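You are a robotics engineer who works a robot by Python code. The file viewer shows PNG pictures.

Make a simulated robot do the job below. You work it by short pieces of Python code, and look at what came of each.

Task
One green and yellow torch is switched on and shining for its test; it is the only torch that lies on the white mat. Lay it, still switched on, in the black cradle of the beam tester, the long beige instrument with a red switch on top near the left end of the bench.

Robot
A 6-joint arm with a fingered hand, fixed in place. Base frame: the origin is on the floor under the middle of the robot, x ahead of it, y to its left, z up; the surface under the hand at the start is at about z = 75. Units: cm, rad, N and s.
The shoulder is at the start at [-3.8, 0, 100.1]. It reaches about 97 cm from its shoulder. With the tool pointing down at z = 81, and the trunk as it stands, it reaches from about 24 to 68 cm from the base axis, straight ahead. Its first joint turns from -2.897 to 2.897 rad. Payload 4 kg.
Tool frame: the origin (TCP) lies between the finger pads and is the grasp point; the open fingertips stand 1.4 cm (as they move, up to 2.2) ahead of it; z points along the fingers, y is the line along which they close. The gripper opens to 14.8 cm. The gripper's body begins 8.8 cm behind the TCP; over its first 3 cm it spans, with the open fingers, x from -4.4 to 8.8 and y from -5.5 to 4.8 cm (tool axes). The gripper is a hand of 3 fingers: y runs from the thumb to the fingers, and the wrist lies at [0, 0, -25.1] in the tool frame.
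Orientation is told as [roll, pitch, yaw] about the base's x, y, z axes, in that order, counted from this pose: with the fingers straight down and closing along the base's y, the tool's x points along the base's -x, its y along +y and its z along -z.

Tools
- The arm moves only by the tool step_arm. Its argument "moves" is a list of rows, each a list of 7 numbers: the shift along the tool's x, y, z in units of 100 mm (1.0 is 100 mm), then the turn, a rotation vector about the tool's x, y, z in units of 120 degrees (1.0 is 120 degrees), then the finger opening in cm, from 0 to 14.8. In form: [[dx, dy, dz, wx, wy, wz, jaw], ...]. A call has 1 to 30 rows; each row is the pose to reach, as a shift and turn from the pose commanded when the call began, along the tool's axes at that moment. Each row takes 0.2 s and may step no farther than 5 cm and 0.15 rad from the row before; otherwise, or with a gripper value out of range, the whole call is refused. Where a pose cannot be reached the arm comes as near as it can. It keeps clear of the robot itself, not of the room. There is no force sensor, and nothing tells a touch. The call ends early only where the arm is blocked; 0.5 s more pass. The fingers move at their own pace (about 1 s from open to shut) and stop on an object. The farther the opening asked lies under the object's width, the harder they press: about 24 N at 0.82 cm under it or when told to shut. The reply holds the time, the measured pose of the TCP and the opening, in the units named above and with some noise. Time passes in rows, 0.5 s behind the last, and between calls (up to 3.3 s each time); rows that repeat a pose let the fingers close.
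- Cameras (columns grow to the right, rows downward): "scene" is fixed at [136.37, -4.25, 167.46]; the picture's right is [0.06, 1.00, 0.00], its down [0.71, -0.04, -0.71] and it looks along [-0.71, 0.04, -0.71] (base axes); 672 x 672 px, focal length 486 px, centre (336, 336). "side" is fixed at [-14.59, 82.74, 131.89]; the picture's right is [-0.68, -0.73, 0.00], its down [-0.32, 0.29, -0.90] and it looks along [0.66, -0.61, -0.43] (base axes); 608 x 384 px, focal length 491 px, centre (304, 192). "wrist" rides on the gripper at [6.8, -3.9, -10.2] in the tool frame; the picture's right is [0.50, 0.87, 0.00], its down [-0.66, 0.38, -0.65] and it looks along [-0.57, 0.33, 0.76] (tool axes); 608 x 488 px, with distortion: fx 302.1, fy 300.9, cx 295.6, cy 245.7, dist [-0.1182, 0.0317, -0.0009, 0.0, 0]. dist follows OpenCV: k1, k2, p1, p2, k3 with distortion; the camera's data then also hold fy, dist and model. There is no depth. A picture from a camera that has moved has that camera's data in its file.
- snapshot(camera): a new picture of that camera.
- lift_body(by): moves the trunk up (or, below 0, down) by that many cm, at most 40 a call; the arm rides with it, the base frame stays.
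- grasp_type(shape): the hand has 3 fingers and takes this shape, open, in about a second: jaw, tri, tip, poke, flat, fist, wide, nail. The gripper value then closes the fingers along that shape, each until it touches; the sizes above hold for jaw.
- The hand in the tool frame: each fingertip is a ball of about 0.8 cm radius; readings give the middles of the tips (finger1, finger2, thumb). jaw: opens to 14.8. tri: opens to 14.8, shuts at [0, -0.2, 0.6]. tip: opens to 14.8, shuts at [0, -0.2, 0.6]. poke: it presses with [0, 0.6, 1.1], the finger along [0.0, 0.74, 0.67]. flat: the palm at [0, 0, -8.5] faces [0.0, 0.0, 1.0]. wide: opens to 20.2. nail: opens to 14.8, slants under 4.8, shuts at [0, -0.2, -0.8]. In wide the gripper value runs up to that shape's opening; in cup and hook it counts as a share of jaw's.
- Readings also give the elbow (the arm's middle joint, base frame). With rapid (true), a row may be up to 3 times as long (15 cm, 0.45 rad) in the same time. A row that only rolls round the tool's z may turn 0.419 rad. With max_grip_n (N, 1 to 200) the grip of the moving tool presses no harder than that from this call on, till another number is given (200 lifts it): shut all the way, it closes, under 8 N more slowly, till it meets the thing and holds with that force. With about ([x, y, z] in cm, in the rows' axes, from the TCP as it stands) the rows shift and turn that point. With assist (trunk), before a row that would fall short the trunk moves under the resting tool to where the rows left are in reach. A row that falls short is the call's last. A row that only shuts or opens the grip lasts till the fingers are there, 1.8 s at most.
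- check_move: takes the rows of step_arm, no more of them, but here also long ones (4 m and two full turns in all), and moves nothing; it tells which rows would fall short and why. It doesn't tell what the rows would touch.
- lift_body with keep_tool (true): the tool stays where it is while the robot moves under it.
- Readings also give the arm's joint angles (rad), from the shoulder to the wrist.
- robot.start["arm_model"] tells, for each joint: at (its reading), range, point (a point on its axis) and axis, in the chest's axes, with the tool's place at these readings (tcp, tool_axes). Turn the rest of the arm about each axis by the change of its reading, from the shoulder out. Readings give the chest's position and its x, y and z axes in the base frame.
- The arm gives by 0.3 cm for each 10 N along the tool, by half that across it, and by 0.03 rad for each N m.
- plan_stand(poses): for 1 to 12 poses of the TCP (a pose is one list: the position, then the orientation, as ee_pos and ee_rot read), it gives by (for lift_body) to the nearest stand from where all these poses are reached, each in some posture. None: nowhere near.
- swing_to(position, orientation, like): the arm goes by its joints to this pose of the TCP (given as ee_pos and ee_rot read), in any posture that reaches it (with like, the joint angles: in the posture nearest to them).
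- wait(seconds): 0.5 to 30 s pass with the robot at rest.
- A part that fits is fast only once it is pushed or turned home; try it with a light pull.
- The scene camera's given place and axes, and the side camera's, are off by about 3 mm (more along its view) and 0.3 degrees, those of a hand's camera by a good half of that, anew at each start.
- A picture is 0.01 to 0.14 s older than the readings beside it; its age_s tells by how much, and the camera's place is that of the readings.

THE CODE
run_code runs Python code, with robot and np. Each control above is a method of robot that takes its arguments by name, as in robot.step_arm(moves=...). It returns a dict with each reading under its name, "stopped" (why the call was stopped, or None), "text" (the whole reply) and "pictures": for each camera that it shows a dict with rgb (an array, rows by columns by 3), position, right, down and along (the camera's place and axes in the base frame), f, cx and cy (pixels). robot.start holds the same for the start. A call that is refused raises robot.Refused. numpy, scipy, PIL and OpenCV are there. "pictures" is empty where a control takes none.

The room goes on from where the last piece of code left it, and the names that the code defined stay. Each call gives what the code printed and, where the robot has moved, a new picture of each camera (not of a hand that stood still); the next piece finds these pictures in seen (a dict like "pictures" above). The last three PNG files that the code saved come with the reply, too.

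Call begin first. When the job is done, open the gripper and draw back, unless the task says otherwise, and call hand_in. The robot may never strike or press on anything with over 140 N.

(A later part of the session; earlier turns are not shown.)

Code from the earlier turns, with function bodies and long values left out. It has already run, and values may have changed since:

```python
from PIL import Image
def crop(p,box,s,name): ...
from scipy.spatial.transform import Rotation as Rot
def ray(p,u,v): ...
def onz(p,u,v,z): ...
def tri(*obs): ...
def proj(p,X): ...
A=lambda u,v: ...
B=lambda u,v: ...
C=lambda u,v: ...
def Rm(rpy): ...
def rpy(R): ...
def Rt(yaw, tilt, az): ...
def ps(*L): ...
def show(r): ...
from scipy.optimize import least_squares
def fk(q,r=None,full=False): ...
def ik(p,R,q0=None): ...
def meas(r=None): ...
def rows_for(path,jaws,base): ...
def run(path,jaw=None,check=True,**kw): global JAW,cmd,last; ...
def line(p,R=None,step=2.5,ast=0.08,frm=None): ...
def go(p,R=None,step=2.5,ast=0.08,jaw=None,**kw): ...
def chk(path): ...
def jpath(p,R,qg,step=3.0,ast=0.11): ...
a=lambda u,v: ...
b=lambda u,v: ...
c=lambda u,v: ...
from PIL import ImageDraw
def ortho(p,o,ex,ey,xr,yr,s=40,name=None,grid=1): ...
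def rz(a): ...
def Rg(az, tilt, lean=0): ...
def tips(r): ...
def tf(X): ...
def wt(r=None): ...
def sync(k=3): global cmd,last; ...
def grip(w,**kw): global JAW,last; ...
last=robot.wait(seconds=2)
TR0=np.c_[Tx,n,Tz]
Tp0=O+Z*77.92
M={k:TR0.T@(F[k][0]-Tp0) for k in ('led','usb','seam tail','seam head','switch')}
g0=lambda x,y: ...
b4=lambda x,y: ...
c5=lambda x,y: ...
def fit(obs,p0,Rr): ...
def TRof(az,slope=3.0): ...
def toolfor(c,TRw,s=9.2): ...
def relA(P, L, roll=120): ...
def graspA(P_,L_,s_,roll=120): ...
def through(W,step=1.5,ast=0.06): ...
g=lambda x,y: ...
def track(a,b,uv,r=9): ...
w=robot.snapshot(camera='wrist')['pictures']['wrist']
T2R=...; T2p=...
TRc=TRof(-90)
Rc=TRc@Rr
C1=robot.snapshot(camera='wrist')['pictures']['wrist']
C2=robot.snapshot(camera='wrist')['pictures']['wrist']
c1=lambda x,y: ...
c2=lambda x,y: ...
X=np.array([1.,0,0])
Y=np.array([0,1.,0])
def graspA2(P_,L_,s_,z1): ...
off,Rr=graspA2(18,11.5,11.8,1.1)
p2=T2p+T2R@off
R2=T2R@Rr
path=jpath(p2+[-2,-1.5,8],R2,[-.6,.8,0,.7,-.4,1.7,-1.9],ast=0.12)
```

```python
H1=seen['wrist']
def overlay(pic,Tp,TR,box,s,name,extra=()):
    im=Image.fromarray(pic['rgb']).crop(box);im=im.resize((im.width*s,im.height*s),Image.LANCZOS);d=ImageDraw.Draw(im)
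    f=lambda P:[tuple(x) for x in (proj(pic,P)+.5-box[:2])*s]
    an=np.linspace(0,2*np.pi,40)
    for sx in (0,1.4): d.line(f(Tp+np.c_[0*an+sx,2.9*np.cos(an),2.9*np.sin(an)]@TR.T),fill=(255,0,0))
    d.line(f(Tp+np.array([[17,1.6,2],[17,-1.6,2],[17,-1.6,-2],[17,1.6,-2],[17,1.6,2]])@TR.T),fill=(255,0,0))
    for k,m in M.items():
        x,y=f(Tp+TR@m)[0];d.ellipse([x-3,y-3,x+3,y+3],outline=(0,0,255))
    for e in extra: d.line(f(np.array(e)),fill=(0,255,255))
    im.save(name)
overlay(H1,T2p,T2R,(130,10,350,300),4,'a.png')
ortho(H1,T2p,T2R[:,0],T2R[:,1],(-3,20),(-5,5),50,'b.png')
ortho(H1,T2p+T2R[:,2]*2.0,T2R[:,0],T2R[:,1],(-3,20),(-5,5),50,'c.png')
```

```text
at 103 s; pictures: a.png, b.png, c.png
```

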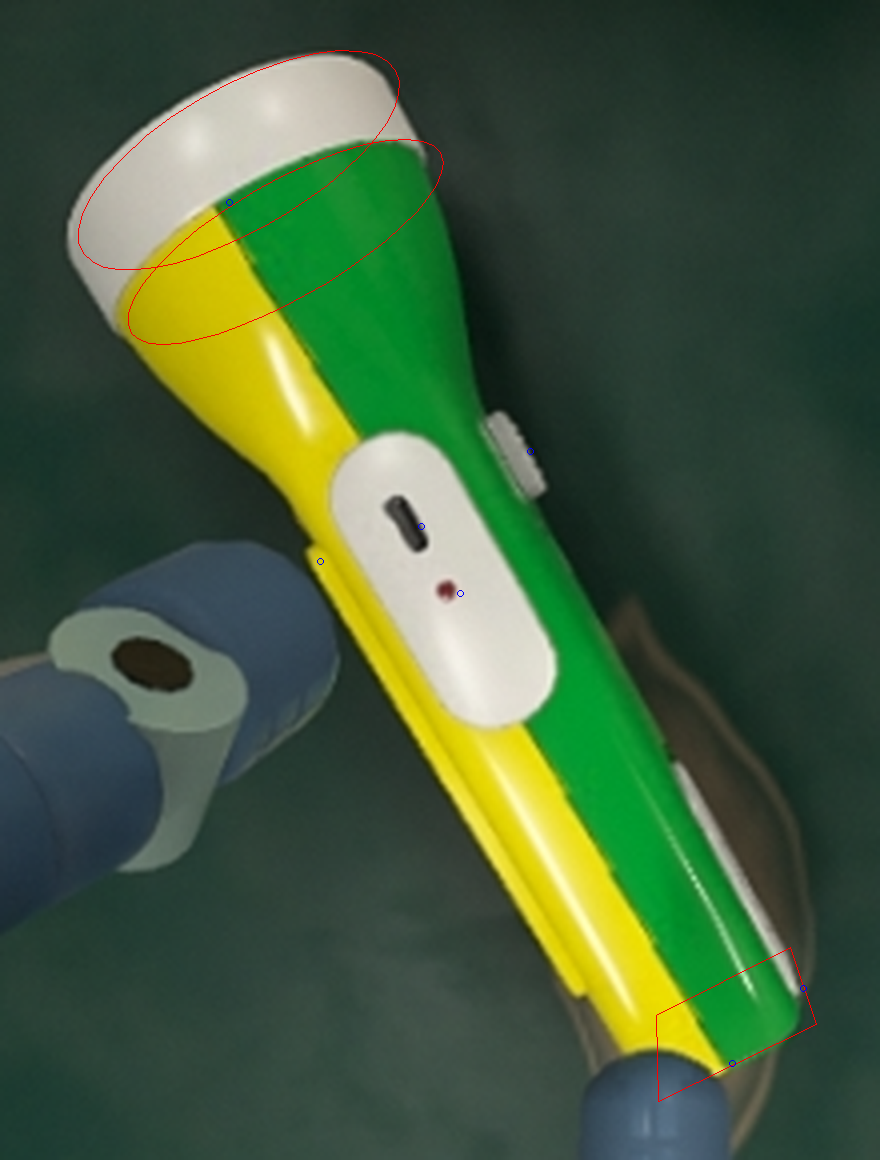

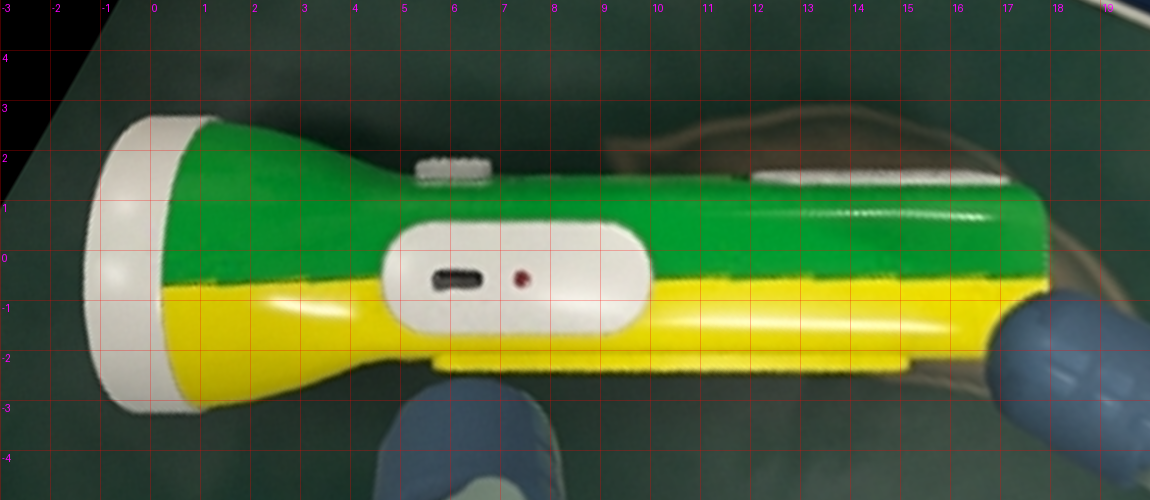

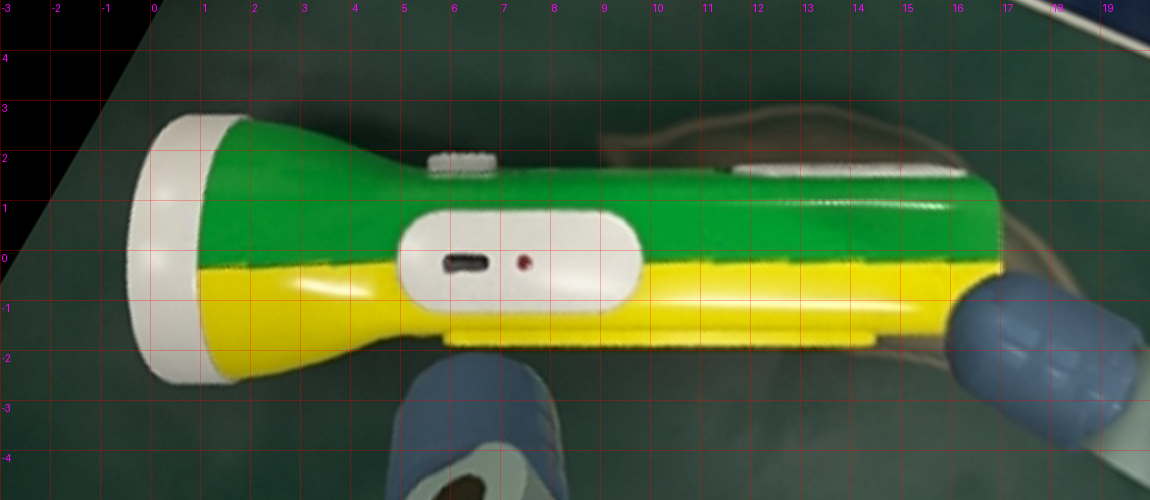

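```python
T2p=T2p-0.18*T2R[:,1]
p2=T2p+T2R@off
sync(1)
go(p2+[0,0,4.0]-0.4*T2R[:,1],R2,step=1.2)
print((wt()-T2p)@T2R)
go(p2+[0,0,0.2]-0.2*T2R[:,1],R2,step=0.7)
print((wt()-T2p)@T2R)
sync(1)
go(p2,R2,step=0.7,jaw=5.6)
print((wt()-T2p)@T2R)
s_=robot.snapshot(camera='side')['pictures']['side'];crop(s_,(210,160,340,290),7,'a.png')
s_=robot.snapshot(camera='scene')['pictures']['scene'];crop(s_,(395,300,505,390),9,'b.png')
```

```text
sync [51.87 28.5  86.45] [0. 0. 0.] [ 0.01 -0.25  0.17]
at [54.4  29.94 81.91] err [-0.12  0.05 -0.37] rot err [-0.3  -0.1   0.39] w 7.44 q [-0.663, 0.915, 0.0, 0.52, -0.478, 1.798, -1.922]
[[11.6   3.33  5.09]
 [15.49 -2.97  2.43]
 [ 7.96 -3.62  4.94]]
at [54.35 29.87 78.35] err [ 0.02  0.06 -0.13] rot err [-0.19 -0.25  0.29] w 7.44 q [-0.653, 0.909, 0.0, 0.637, -0.469, 1.695, -1.88]
[[11.79  3.39  1.53]
 [15.66 -2.93 -1.12]
 [ 8.13 -3.55  1.39]]
sync [54.36 29.88 78.35] [0. 0. 0.] [ 0.38  0.17 -0.32]
at [54.03 29.68 78.25] err [-0.12 -0.04 -0.03] rot err [ 0.26  0.35 -0.22] w 6.25 q [-0.649, 0.895, 0.0, 0.661, -0.454, 1.686, -1.873]
[[11.85  3.2   1.3 ]
 [15.08 -2.41 -0.87]
 [ 8.69 -2.74  1.11]]
at 108 s; pictures: scene, wrist, side, a.png, b.png
```

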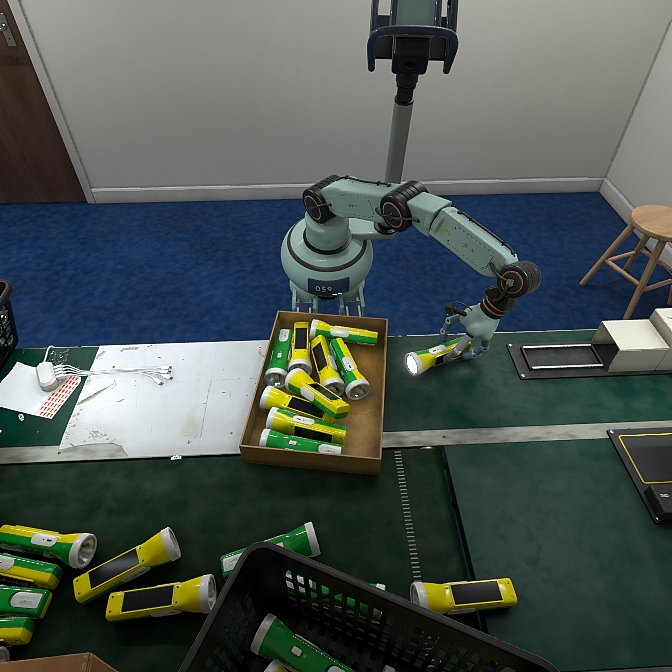

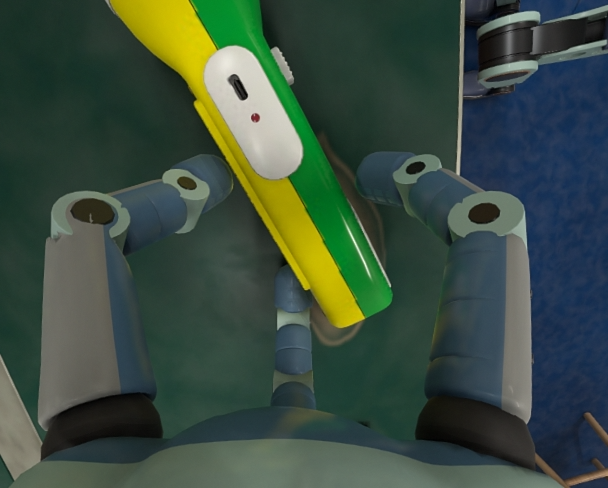

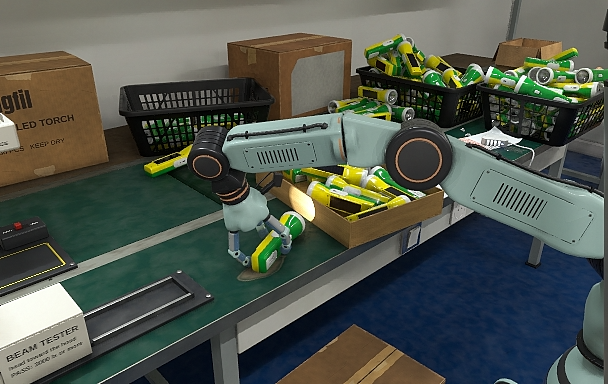

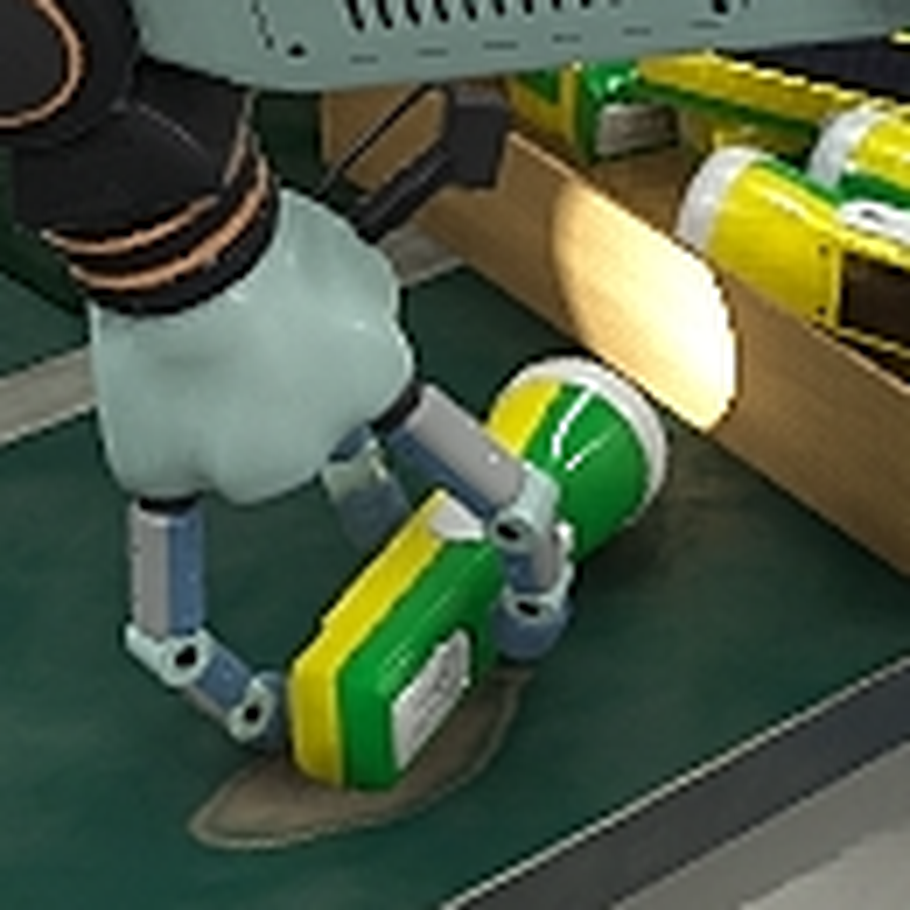

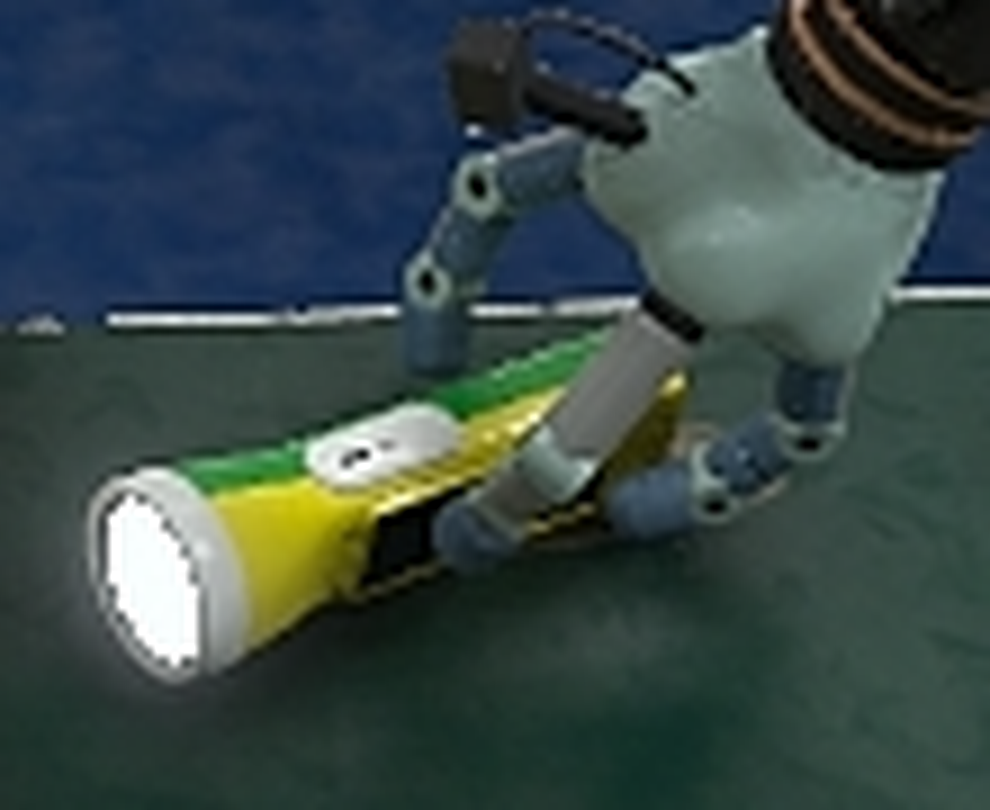

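```python
cmd=list(meas())
Rz_=Rot.from_rotvec(T2R[:,2]*np.radians(-3.5)).as_matrix()
go(p2-0.3*T2R[:,0]-0.15*T2R[:,1],Rz_@R2,step=0.3,ast=0.03,jaw=6.2)
print((wt()-T2p)@T2R)
H2=robot.snapshot(camera='wrist')['pictures']['wrist']
grip(5.2,max_grip_n=16);print((wt()-T2p)@T2R)
grip(2.5,max_grip_n=16);print((wt()-T2p)@T2R)
H3=robot.snapshot(camera='wrist')['pictures']['wrist']
overlay(H2,T2p,T2R,(90,0,440,350),3,'a.png')
overlay(H3,T2p,T2R,(90,0,440,350),3,'b.png')
```

```text
at [54.49 29.58 78.26] err [ 0.08  0.07 -0.04] rot err [ 0.19 -0.    0.05] w 6.25 q [-0.641, 0.932, 0.0, 0.583, -0.447, 1.73, -1.841]
[[11.72  2.66  1.21]
 [14.6  -2.92 -0.88]
 [ 8.17 -2.92  1.17]]
None 5.24 [[2.78, 1.73, 0.5], [-2.52, 1.29, 0.41], [0.05, -3.18, 0.53]] [54.47, 29.59, 78.28] [-0.228, 0.359, 0.871]
[[11.88  2.16  1.22]
 [13.79 -2.56 -0.33]
 [ 8.84 -2.56  1.1 ]]
None 4.24 [[2.52, 1.73, 0.49], [-1.8, 0.47, 0.06], [-0.07, -2.35, 0.26]] [54.49, 29.58, 78.26] [-0.227, 0.361, 0.875]
[[11.97  1.92  1.13]
 [12.87 -2.43  0.34]
 [ 9.67 -2.33  1.16]]
at 111 s; pictures: scene, wrist, side, a.png, b.png
```

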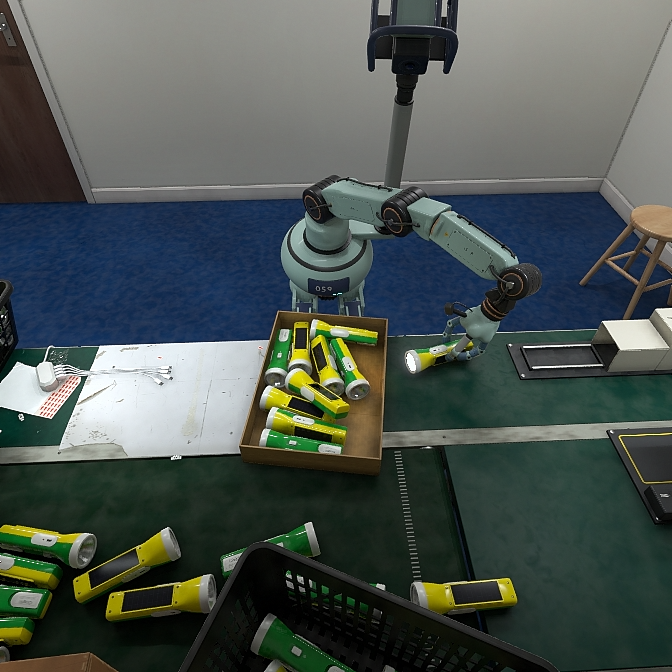

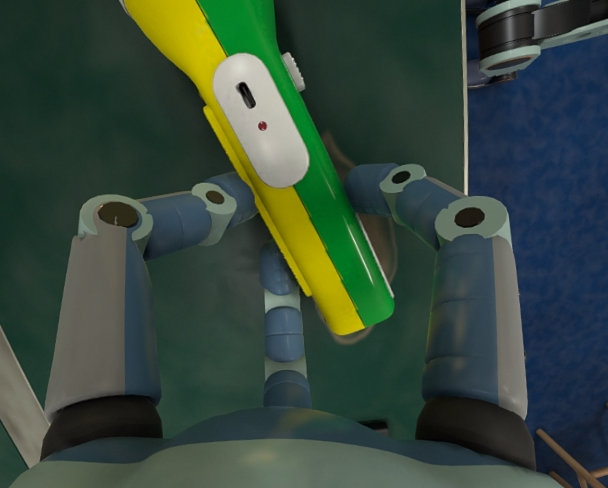

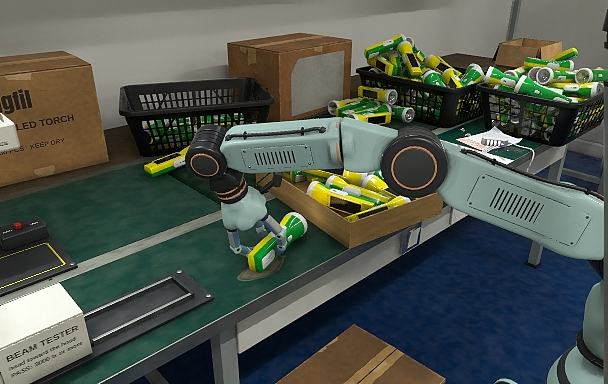

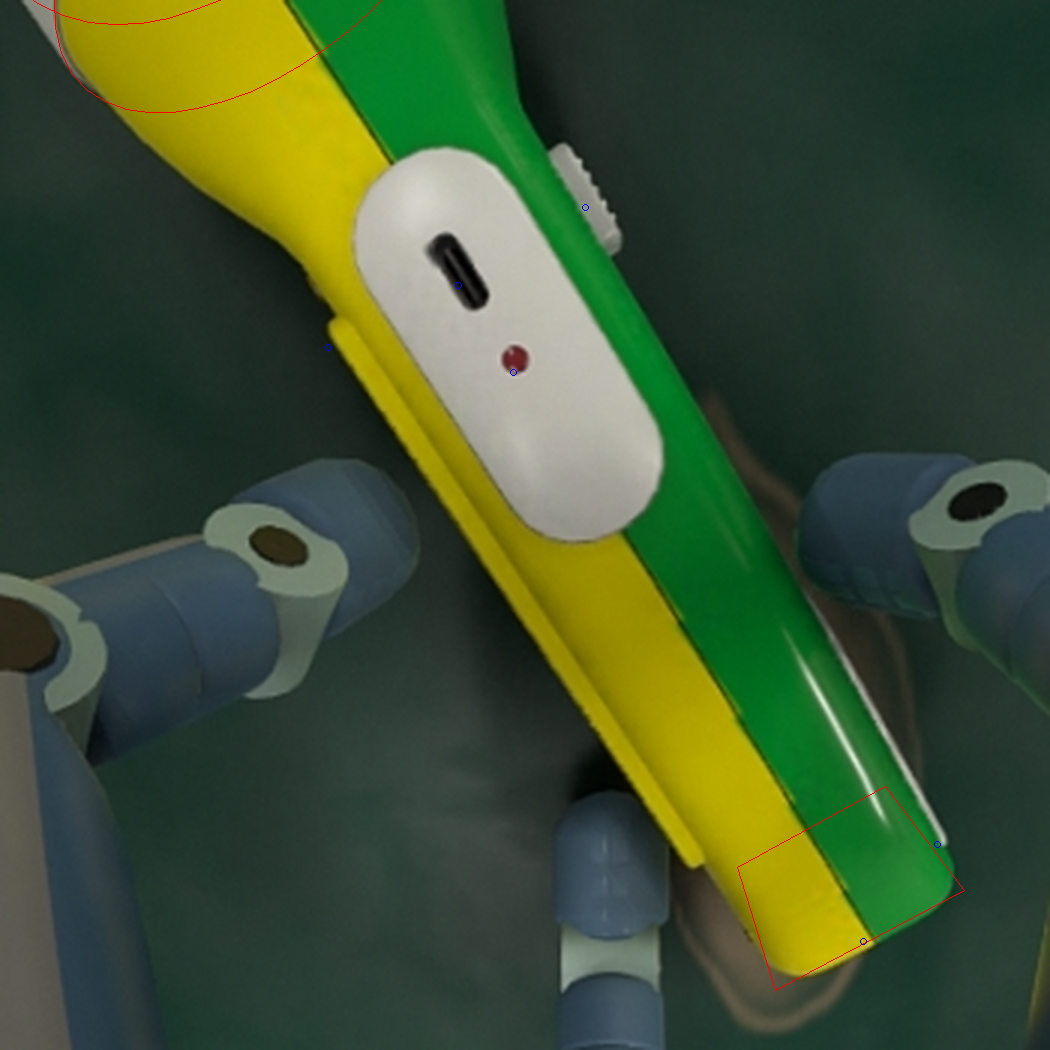

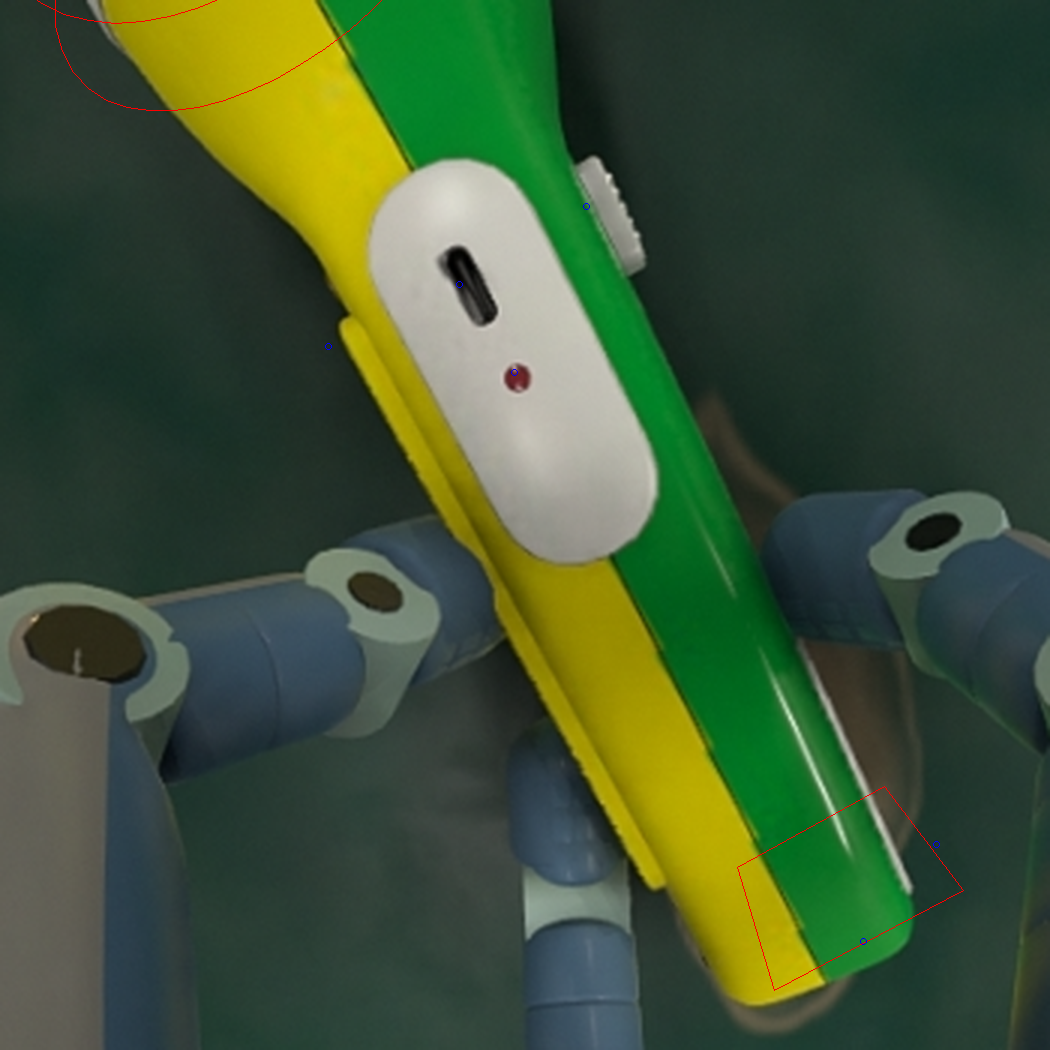

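```python
go(cmd[0]+[-0.2,0,1.5],step=0.4)
print(last['fingertips'])
H4=robot.snapshot(camera='wrist')['pictures']['wrist']
last=robot.wait(seconds=2);print(last['fingertips'])
H5=robot.snapshot(camera='wrist')['pictures']['wrist']
uv=[(262,125),(246,95),(365,325),(205,108)]
print(track(H3,H4,uv).ravel(),track(H4,H5,uv).ravel())
crop(H5,(90,0,440,350),3,'a.png')
s_=robot.snapshot(camera='scene')['pictures']['scene'];crop(s_,(395,300,505,390),9,'b.png')
```

```text
at [54.27 29.47 79.88] err [ 0.06 -0.04  0.08] rot err [-0.08 -0.33  0.1 ] w 4.19 q [-0.646, 0.908, 0.0, 0.588, -0.457, 1.747, -1.843]
[[2.83, 1.67, 0.65], [-1.68, 0.39, 0.22], [0.01, -2.19, 0.29]]
[[2.83, 1.58, 0.55], [-1.56, 0.41, 0.12], [0.01, -2.19, 0.29]]
[-3.68 -1.27 -5.26 -0.04  8.1  -4.6  -3.32  2.75] [ 1.73 -5.58  2.68 -5.93 -2.36  2.24  4.05 -5.18]
at 114 s; pictures: scene, wrist, side, a.png, b.png
```

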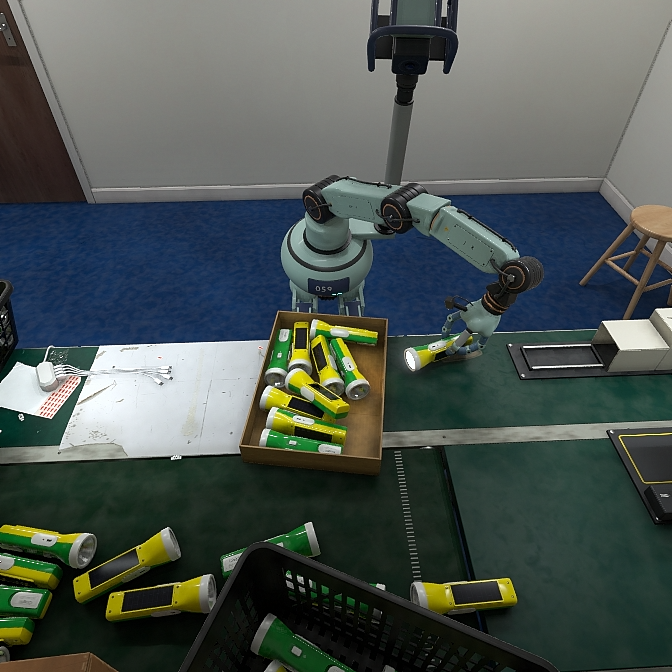

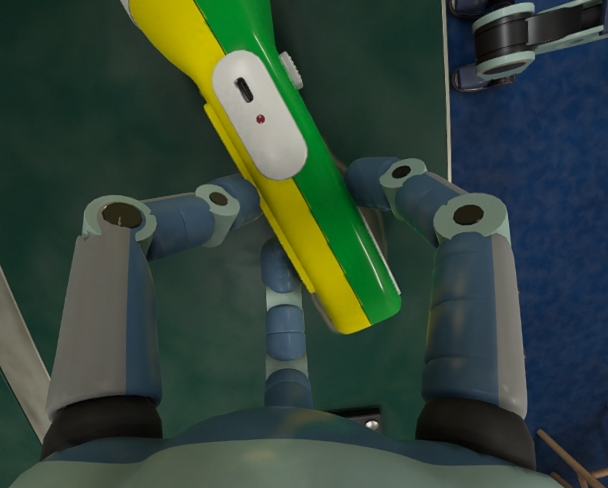

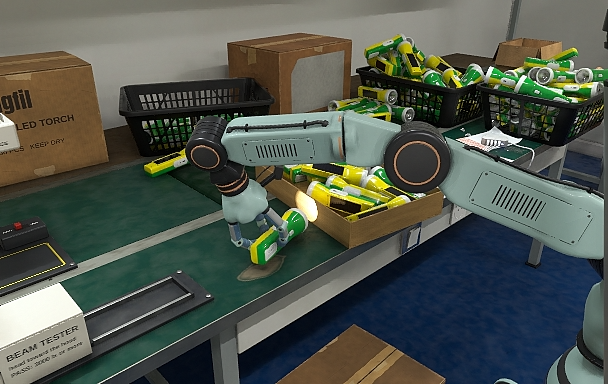

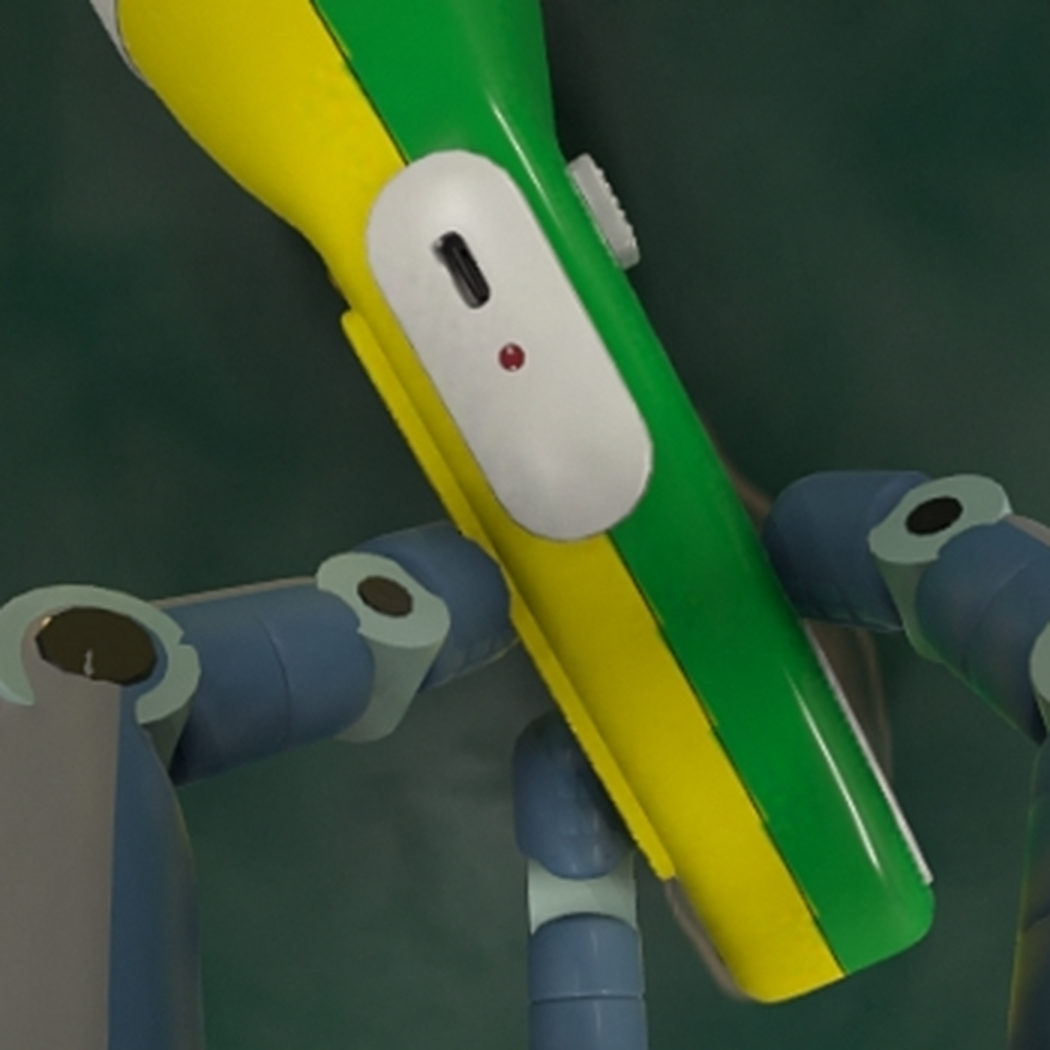

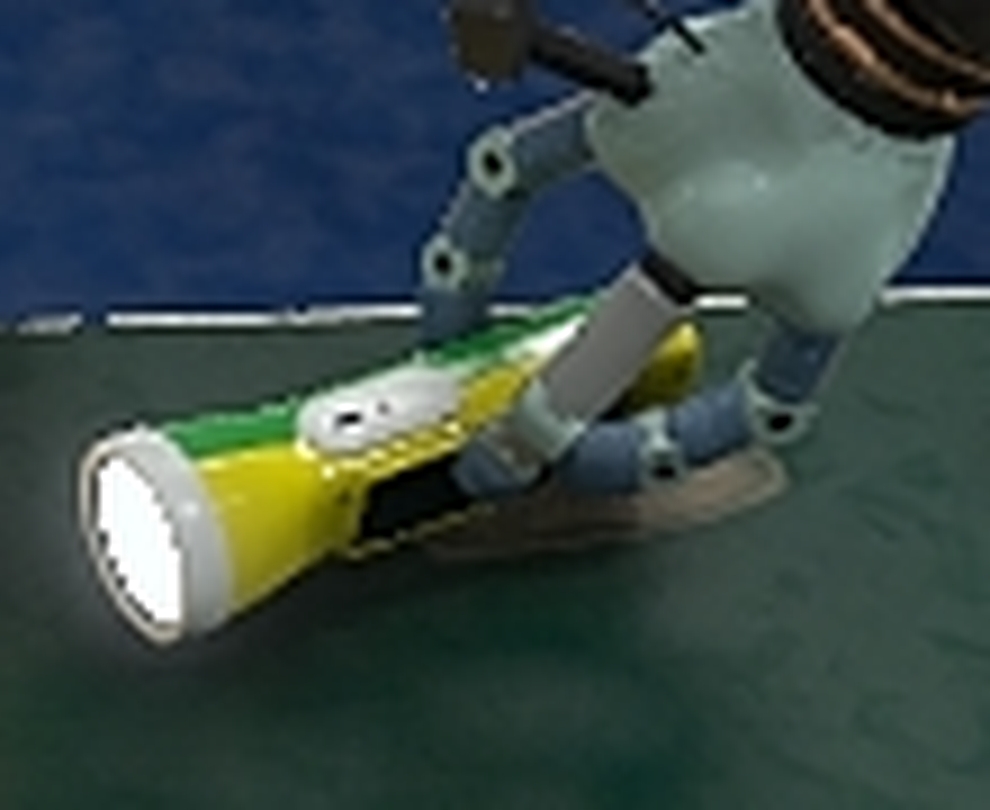

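```python
uv=[(260,119),(244,90),(371,324),(206,105)]
prev=H5
for k in range(5):
    last=robot.wait(seconds=2)
    h=robot.snapshot(camera='wrist')['pictures']['wrist']
    print(last['t'],track(H5,h,uv).ravel(),last['fingertips'])
H6=h
crop(H6,(90,0,440,350),3,'a.png')
```

```text
116.1 [ 0.69  1.42  0.47  1.47  1.75 -0.3   0.71  1.57] [[2.88, 1.64, 0.57], [-1.56, 0.41, 0.12], [0.03, -2.11, 0.35]]
118.1 [ 0.51  1.96  0.05  2.05  2.84 -0.54  0.35  2.35] [[2.88, 1.64, 0.57], [-1.58, 0.58, 0.06], [0.03, -2.11, 0.35]]
120.1 [ 0.72  2.13  0.41  2.2   2.07 -0.62  0.82  2.23] [[2.88, 1.64, 0.57], [-1.63, 0.48, 0.25], [0.03, -2.11, 0.35]]
122.1 [ 1.59  2.55  1.46  2.5   1.14 -0.12  1.71  2.14] [[2.84, 1.76, 0.57], [-1.63, 0.48, 0.25], [0.03, -2.11, 0.35]]
124.1 [1.58 2.4  1.5  2.33 1.07 0.1  1.82 2.03] [[2.84, 1.76, 0.57], [-1.63, 0.48, 0.25], [0.03, -2.11, 0.35]]
at 124 s; pictures: scene, wrist, side, a.png
```

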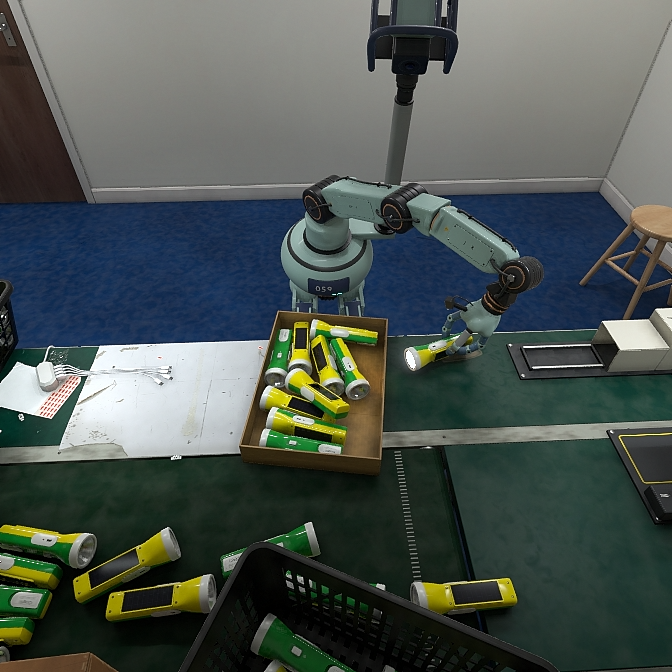

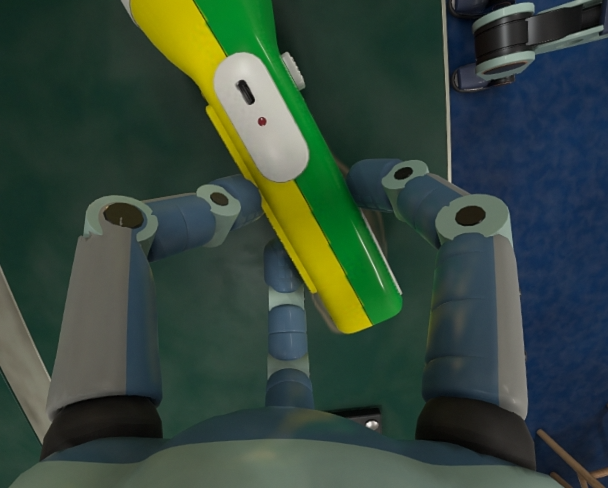

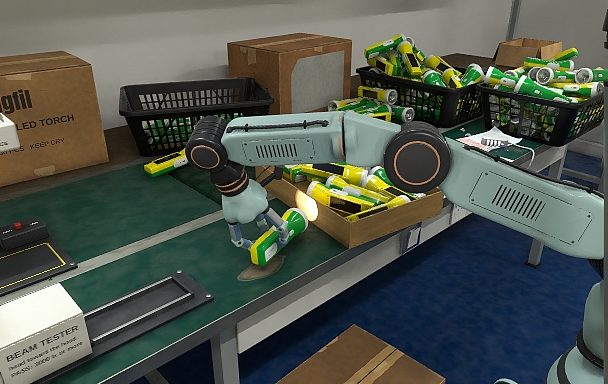

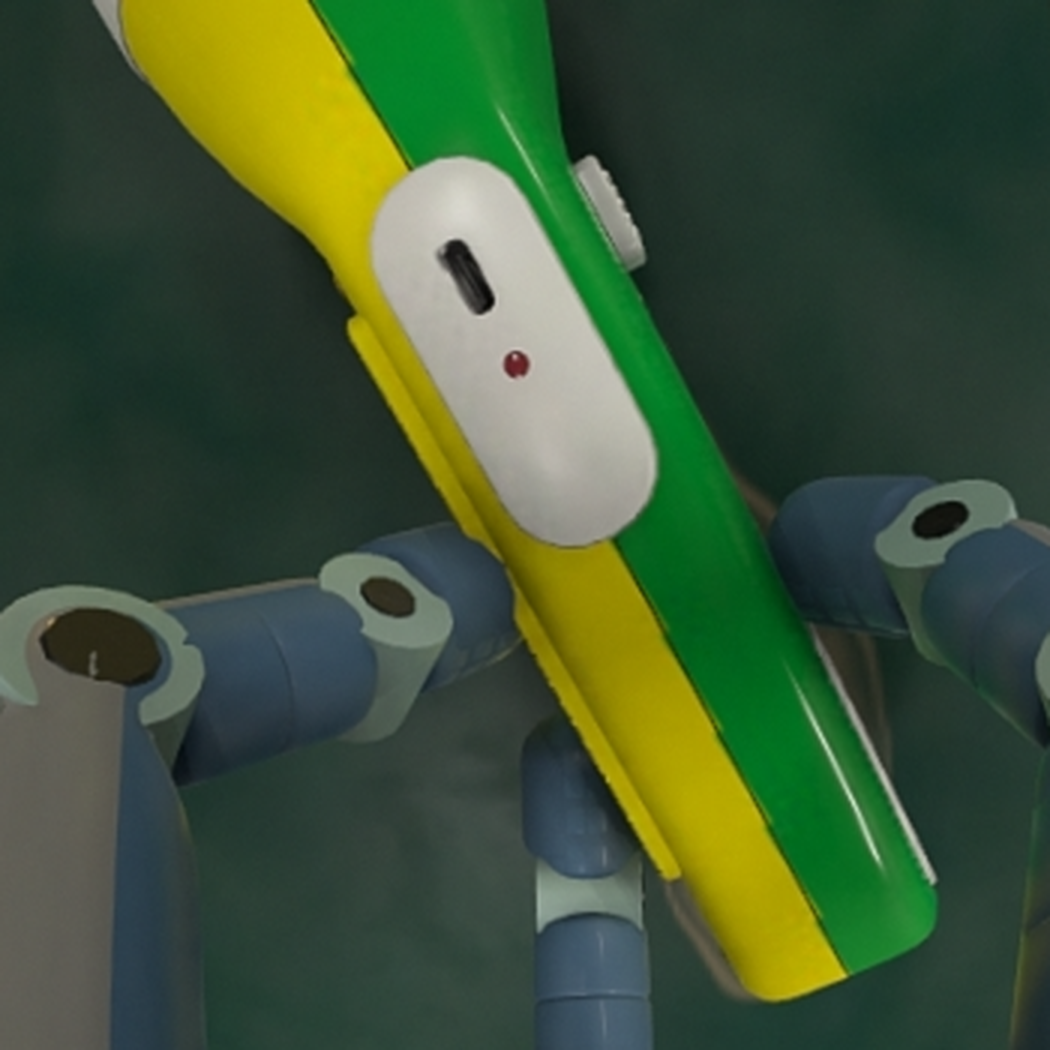

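```python
g=lambda pic,x,y:(pic,90+x/3-.5,y/3-.5)
# refine model points with the view H2 (torch at rest)
h2={'led':(515,359),'usb':(460,271),'seam tail':(875,945),'solar head':(335,320),'panel tail':(945,845)}
Tq,TRq=fit([(k,g(H2,*v)) for k,v in h2.items()],T2p,T2R);print(Tq-T2p,Rot.from_matrix(T2R.T@TRq).as_rotvec()*57.3)
h6={'led':(516,364),'usb':(468,277),'seam tail':(848,977),'solar head':(353,318),'panel tail':(935,882)}
Tp,TR=fit([(k,g(H6,*v)) for k,v in h6.items()],T2p+[0,0,1.5],T2R);print(Tp,TR,Rot.from_matrix(T2R.T@TR).as_rotvec()*57.3)
print((wt()-Tp)@TR)
overlay(seen['scene'],Tp,TR,(395,300,505,390),9,'a.png')
overlay(seen['side'],Tp,TR,(220,180,330,290),8,'b.png')
```

```text
res [ 0.8  -0.99  0.57 -1.71 -1.97 -0.44 -0.84  2.98  1.31  0.29]
[-0.25 -0.22  0.17] [ 3.   -0.36 -0.5 ]
res [ 0.93 -0.24  0.26 -1.87 -1.79 -1.03 -0.84  2.51  1.32  0.76]
[57.09 17.87 79.59] [[-0.35 -0.92  0.16]
 [ 0.94 -0.34  0.09]
 [-0.03  0.18  0.98]] [10.3  -2.13 -3.43]
[[11.75  2.03  0.39]
 [12.9  -2.48  0.24]
 [ 9.98 -2.34  1.2 ]]
at 124 s; pictures: a.png, b.png
```

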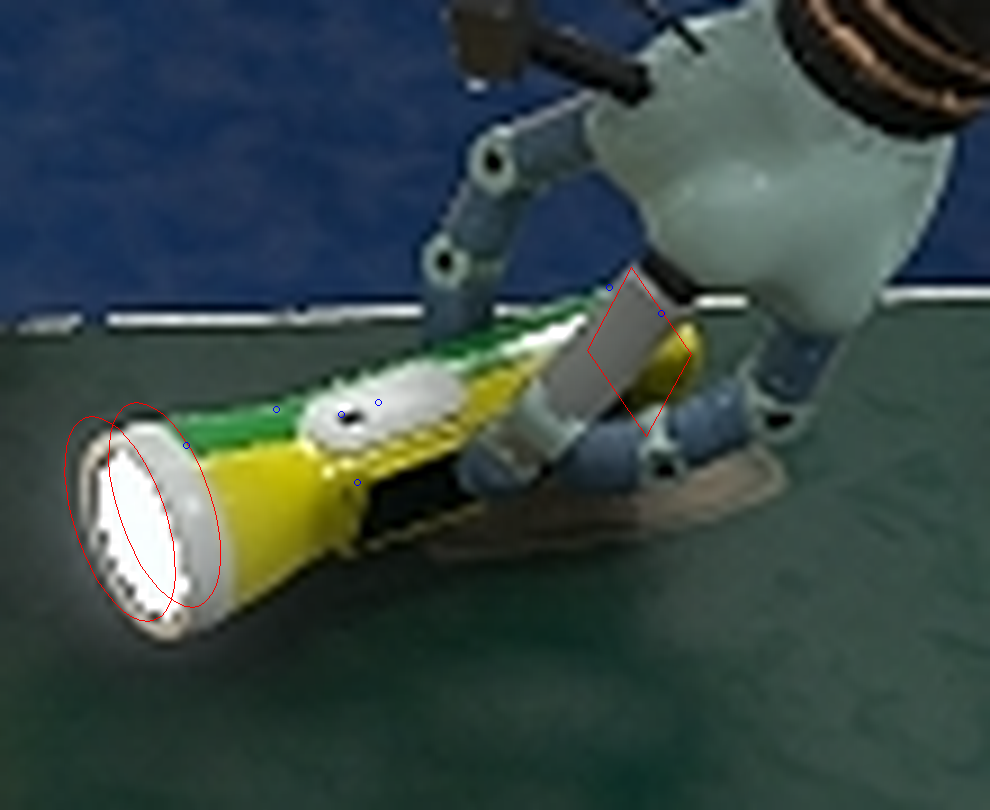

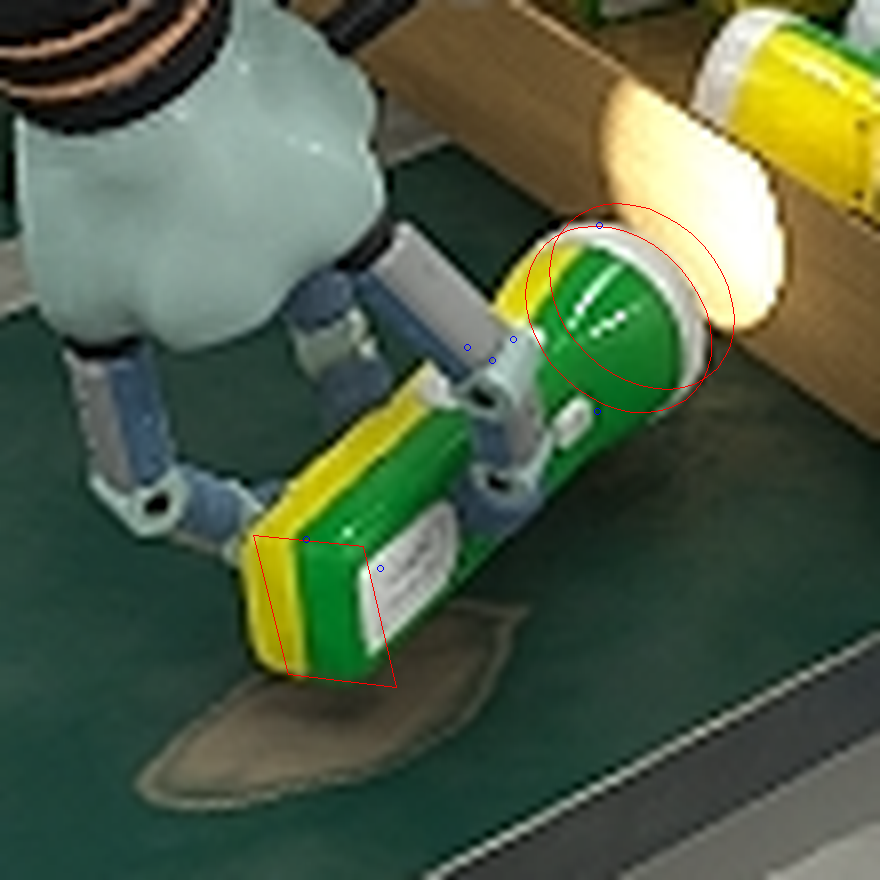

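```python
f1=lambda x,y:(H1,130+x/4-.5,10+y/4-.5)
names=['led','usb','seam tail','solar head','solar tail','panel tail','sw f','sw r','oval f','oval r']
o1=dict(zip(names,[(446,590),(406,523),(722,1073),(310,548),(580,995),(797,992),(502,411),(547,488),(360,441),(527,724)]))
o2=dict(zip(names,[(515,359),(460,271),(875,945),(333,320),(692,866),(945,845),(567,144),(622,241),(395,162),(623,532)]))
o6=dict(zip(names,[(516,364),(468,277),(848,977),(351,318),(670,879),(935,882),(594,156),(645,258),(413,168),(614,541)]))
Mold=dict(M)
for k in names:
    x,e=tri(f1(*o1[k]),g(H2,*o2[k]));print(k,T2R.T@(x-T2p),e, Mold.get(k))
```

```text
led [7.5  0.03 2.47] [0.03 0.03] [ 7.62 -0.07  2.02]
usb [6.35 0.01 2.33] [0.05 0.05] [ 6.45 -0.08  2.02]
seam tail [16.74  0.02  2.55] [0.07 0.07] [16.95 -0.06  2.01]
solar head [ 5.84 -1.65  1.63] [0.05 0.05] [ 6.06 -1.88  1.45]
solar tail [14.53 -1.64  1.85] [0.02 0.02] None
panel tail [16.48  1.72  1.49] [0. 0.] [16.62  1.65  1.15]
sw f [5.4  1.99 0.34] [0.03 0.03] None
sw r [6.79 2.   0.19] [0. 0.] None
oval f [4.96 0.02 2.2 ] [0.06 0.06] None
oval r [9.88 0.05 2.41] [0.01 0.01] None
at 124 s; pictures: none, as the robot has not moved
```

```python
w_rel=w  # view just after the set-down
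gw=lambda x,y:(w_rel,100+x/3-.5,60+y/3-.5)
views=[
 (0,{'led':b4(394,519),'usb':b4(368,581),'seam tail':b4(585,70),'solar head':b4(444,648),'solar tail':b4(611,226),'panel tail':b4(484,61),'oval f':b4(337,659),'oval r':b4(447,399),'seam head':b4(263,864)}),
 (0,{'led':c5(489,607),'usb':c5(466,677),'seam tail':c5(645,103),'solar head':c5(520,746),'solar tail':c5(667,276),'panel tail':c5(531,86),'oval f':c5(430,764),'oval r':c5(531,471),'seam head':c5(384,996)}),
 (0,{'led':g0(355,423),'usb':g0(319,471),'seam tail':g0(569,140),'solar head':g0(342,525),'panel tail':g0(510,90)}),
 (1,{'led':gw(549,620),'usb':gw(500,694),'seam tail':gw(809,217),'panel tail':gw(725,148),'solar head':gw(530,783)}),
 (1,{**{k:f1(*v) for k,v in o1.items()},'seam head':f1(216,207)}),
 (1,{k:g(H2,*v) for k,v in o2.items()})]
keys=names+['seam head']
M0={'led':[7.55,0,2.15],'usb':[6.4,0,2.1],'seam tail':[16.95,0,2.0],'solar head':[6,-1.85,1.45],'solar tail':[14.7,-1.85,1.45],'panel tail':[16.6,1.7,1.15],'sw f':[5.4,2,.3],'sw r':[6.8,2,.3],'oval f':[5,0,2.05],'oval r':[9.95,0,2.05],'seam head':[1.45,0,2.85]}
base=[(Tp0,TR0),(T2p,T2R)]
def bf(x):
    Mx=dict(zip(keys,x[:33].reshape(-1,3)));B_=x[33:45].reshape(2,6);D=x[45:].reshape(-1,6);r=[]
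    for (bi,ob),dd in zip(views,D):
        R=base[bi][1]@Rot.from_rotvec(B_[bi,3:]).as_matrix();p=base[bi][0]+B_[bi,:3]
        for k,(pic,uu,vv) in ob.items():
            X_=p+R@Mx[k]-pic['position'];X_=Rot.from_rotvec(dd[3:]).apply(X_)+pic['position']+dd[:3]
            r+=list((proj(pic,X_)[0]-[uu,vv])/0.6)
        r+=list(dd[:3]/0.15)+list(dd[3:]/0.005)
    for k in ('led','usb','seam tail','oval f','oval r','seam head'): r.append(Mx[k][1]/0.02)
    r+=[(Mx['seam head'][0]-1.45)/.01,(Mx['seam head'][2]-2.85)/.03,(Mx['seam tail'][2]-2.0)/.03,(Mx['sw f'][2]-Mx['sw r'][2])/.03,(Mx['sw f'][2]-.3)/.15,(Mx['solar head'][2]-Mx['solar tail'][2])/.03]
    r+=[B_[0,3]/0.01,B_[1,3]/0.01]
    return np.array(r)
s=least_squares(bf,np.r_[np.array([M0[k] for k in keys],float).ravel(),np.zeros(12+6*len(views))])
print(np.sqrt((s.fun**2).mean()));M=dict(zip(keys,s.x[:33].reshape(-1,3)))
for k in keys: print(k,M[k])
print(s.x[33:45].reshape(2,6)*[1,1,1,57,57,57])
Tq,TRq=fit([(k,g(H2,*v)) for k,v in o2.items()],T2p,T2R);print(Tq-T2p,Rot.from_matrix(T2R.T@TRq).as_rotvec()*57.3)
Tp,TR=fit([(k,g(H6,*v)) for k,v in o6.items()],T2p+[0,0,1.5],T2R);print(Tp,TR,Rot.from_matrix(T2R.T@TR).as_rotvec()*57.3)
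print((wt()-Tp)@TR)
p,R=meas();Hp,HR=R.T@(Tp-p),R.T@TR;print('tool z in torch',HR.T@[0,0,1])
```

```text
0.4816794225614664
led [7.67 0.   2.14]
usb [ 6.5  -0.    2.14]
seam tail [17.19 -0.    2.01]
solar head [ 6.06 -1.64  1.8 ]
solar tail [14.72 -1.63  1.8 ]
panel tail [16.83  1.74  1.13]
sw f [5.52 1.99 0.22]
sw r [6.94 1.99 0.21]
oval f [5.08 0.   2.01]
oval r [10.09  0.    2.06]
seam head [ 1.45 -0.    2.85]
[[-0.06 -0.08 -0.23 -0.09 -0.17 -0.17]
 [ 0.04 -0.09 -0.21  0.08 -0.79 -0.08]]
res [ 0.26 -0.19 -0.01 -0.38 -1.03 -0.04 -0.16  0.11  0.61  0.21  0.41 -0.14
 -0.08  0.25  0.34  0.1  -0.36  0.15  0.04 -0.04]
[ 0.03 -0.16 -0.2 ] [-0.23 -1.   -0.08]
res [ 0.58  0.02  0.3  -0.45 -0.52 -0.01 -0.59  0.41  0.04  0.18  0.16  0.18
  0.05  0.53 -0.3  -1.27  0.07  0.63  0.11 -0.25]
[57.42 17.96 78.78] [[-0.36 -0.93  0.08]
 [ 0.93 -0.36  0.02]
 [ 0.01  0.08  1.  ]] [ 4.52 -4.28 -3.06]
[[11.82  2.28  0.9 ]
 [12.91 -2.21  0.25]
 [10.03 -2.14  1.34]]
tool z in torch [-0.38  0.11 -0.92]
at 124 s; pictures: none, as the robot has not moved
```

```python
def TRr(az,slope=3.5,roll=0): return TRof(az,slope)@Rot.from_rotvec([np.radians(roll),0,0]).as_matrix()
way=[([52.5,28.5,82],108,1,4),([52.5,29,82.5],85,2,4),([52,29,82.5],55,2,4),([53,30,82.5],20,2,4),([54,32,82.5],-15,2,4),([55,35,82.5],-50,2,4),([56,40,82.5],-80,3,3),([56,46,82.5],-90,3.5,2),([56,52.5,81.5],-90,3.5,2),([56,54.3,80],-90,3.5,2),([56,54.3,78],-90,3.5,2),([56,54.3,78],-90,3.5,0)]
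q=last['joint angles'];WP=[]
for c_,az,s_,ro in way:
    p,R=toolfor(c_,TRr(az,s_,ro),11.8);q,e=ik(p,R,q);WP.append((p,R));J=fk(q,full=True)[2]
    print(az,p,q,round(e,2),'wrist',J[5])
```

```text
108 [53.59 28.96 83.  ] [-0.66  0.88  0.    0.57 -0.47  1.81 -1.8 ] 0.0 wrist [ 54.73  39.71 105.61]
85 [53.69 29.02 83.5 ] [-0.61  1.01  0.    0.28 -0.38  2.01 -1.5 ] 1.33 wrist [ 57.18  37.92 106.14]
55 [53.03 28.42 83.5 ] [-0.53  0.96  0.    0.35 -0.14  2.01 -1.  ] 2.01 wrist [ 59.88  32.93 106.35]
20 [53.52 28.93 83.5 ] [-0.43  0.99  0.    0.28  0.13  2.01 -0.41] 1.43 wrist [ 62.75  27.3  106.17]
-15 [53.81 30.83 83.5 ] [-0.39  0.82  0.    0.61  0.31  1.72  0.12] 0.0 wrist [ 62.59  23.92 105.94]
-50 [54.17 34.15 83.5 ] [-0.41  0.6   0.    1.05  0.39  1.25  0.61] 0.0 wrist [ 57.4   23.45 105.94]
-80 [54.88 39.66 83.52] [-0.52  0.54  0.    1.19  0.31  0.93  1.2 ] 0.0 wrist [ 52.79  28.47 105.85]
-90 [54.86 45.85 83.54] [-0.63  0.62  0.    1.07  0.19  0.89  1.54] 0.0 wrist [ 51.25  34.99 105.84]
-90 [54.86 52.35 82.54] [-0.71  0.78  0.    0.79  0.12  0.98  1.66] 0.0 wrist [ 51.25  41.49 104.84]
-90 [54.86 54.15 81.04] [-0.73  0.85  0.    0.71  0.11  1.    1.68] 0.0 wrist [ 51.25  43.29 103.34]
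-90 [54.86 54.15 79.04] [-0.72  0.86  0.    0.75  0.12  0.95  1.67] 0.0 wrist [ 51.25  43.29 101.34]
-90 [54.89 54.15 79.07] [-0.71  0.89  0.    0.68  0.14  1.02  1.67] 0.0 wrist [ 52.09  43.28 101.49]
at 124 s; pictures: none, as the robot has not moved
```

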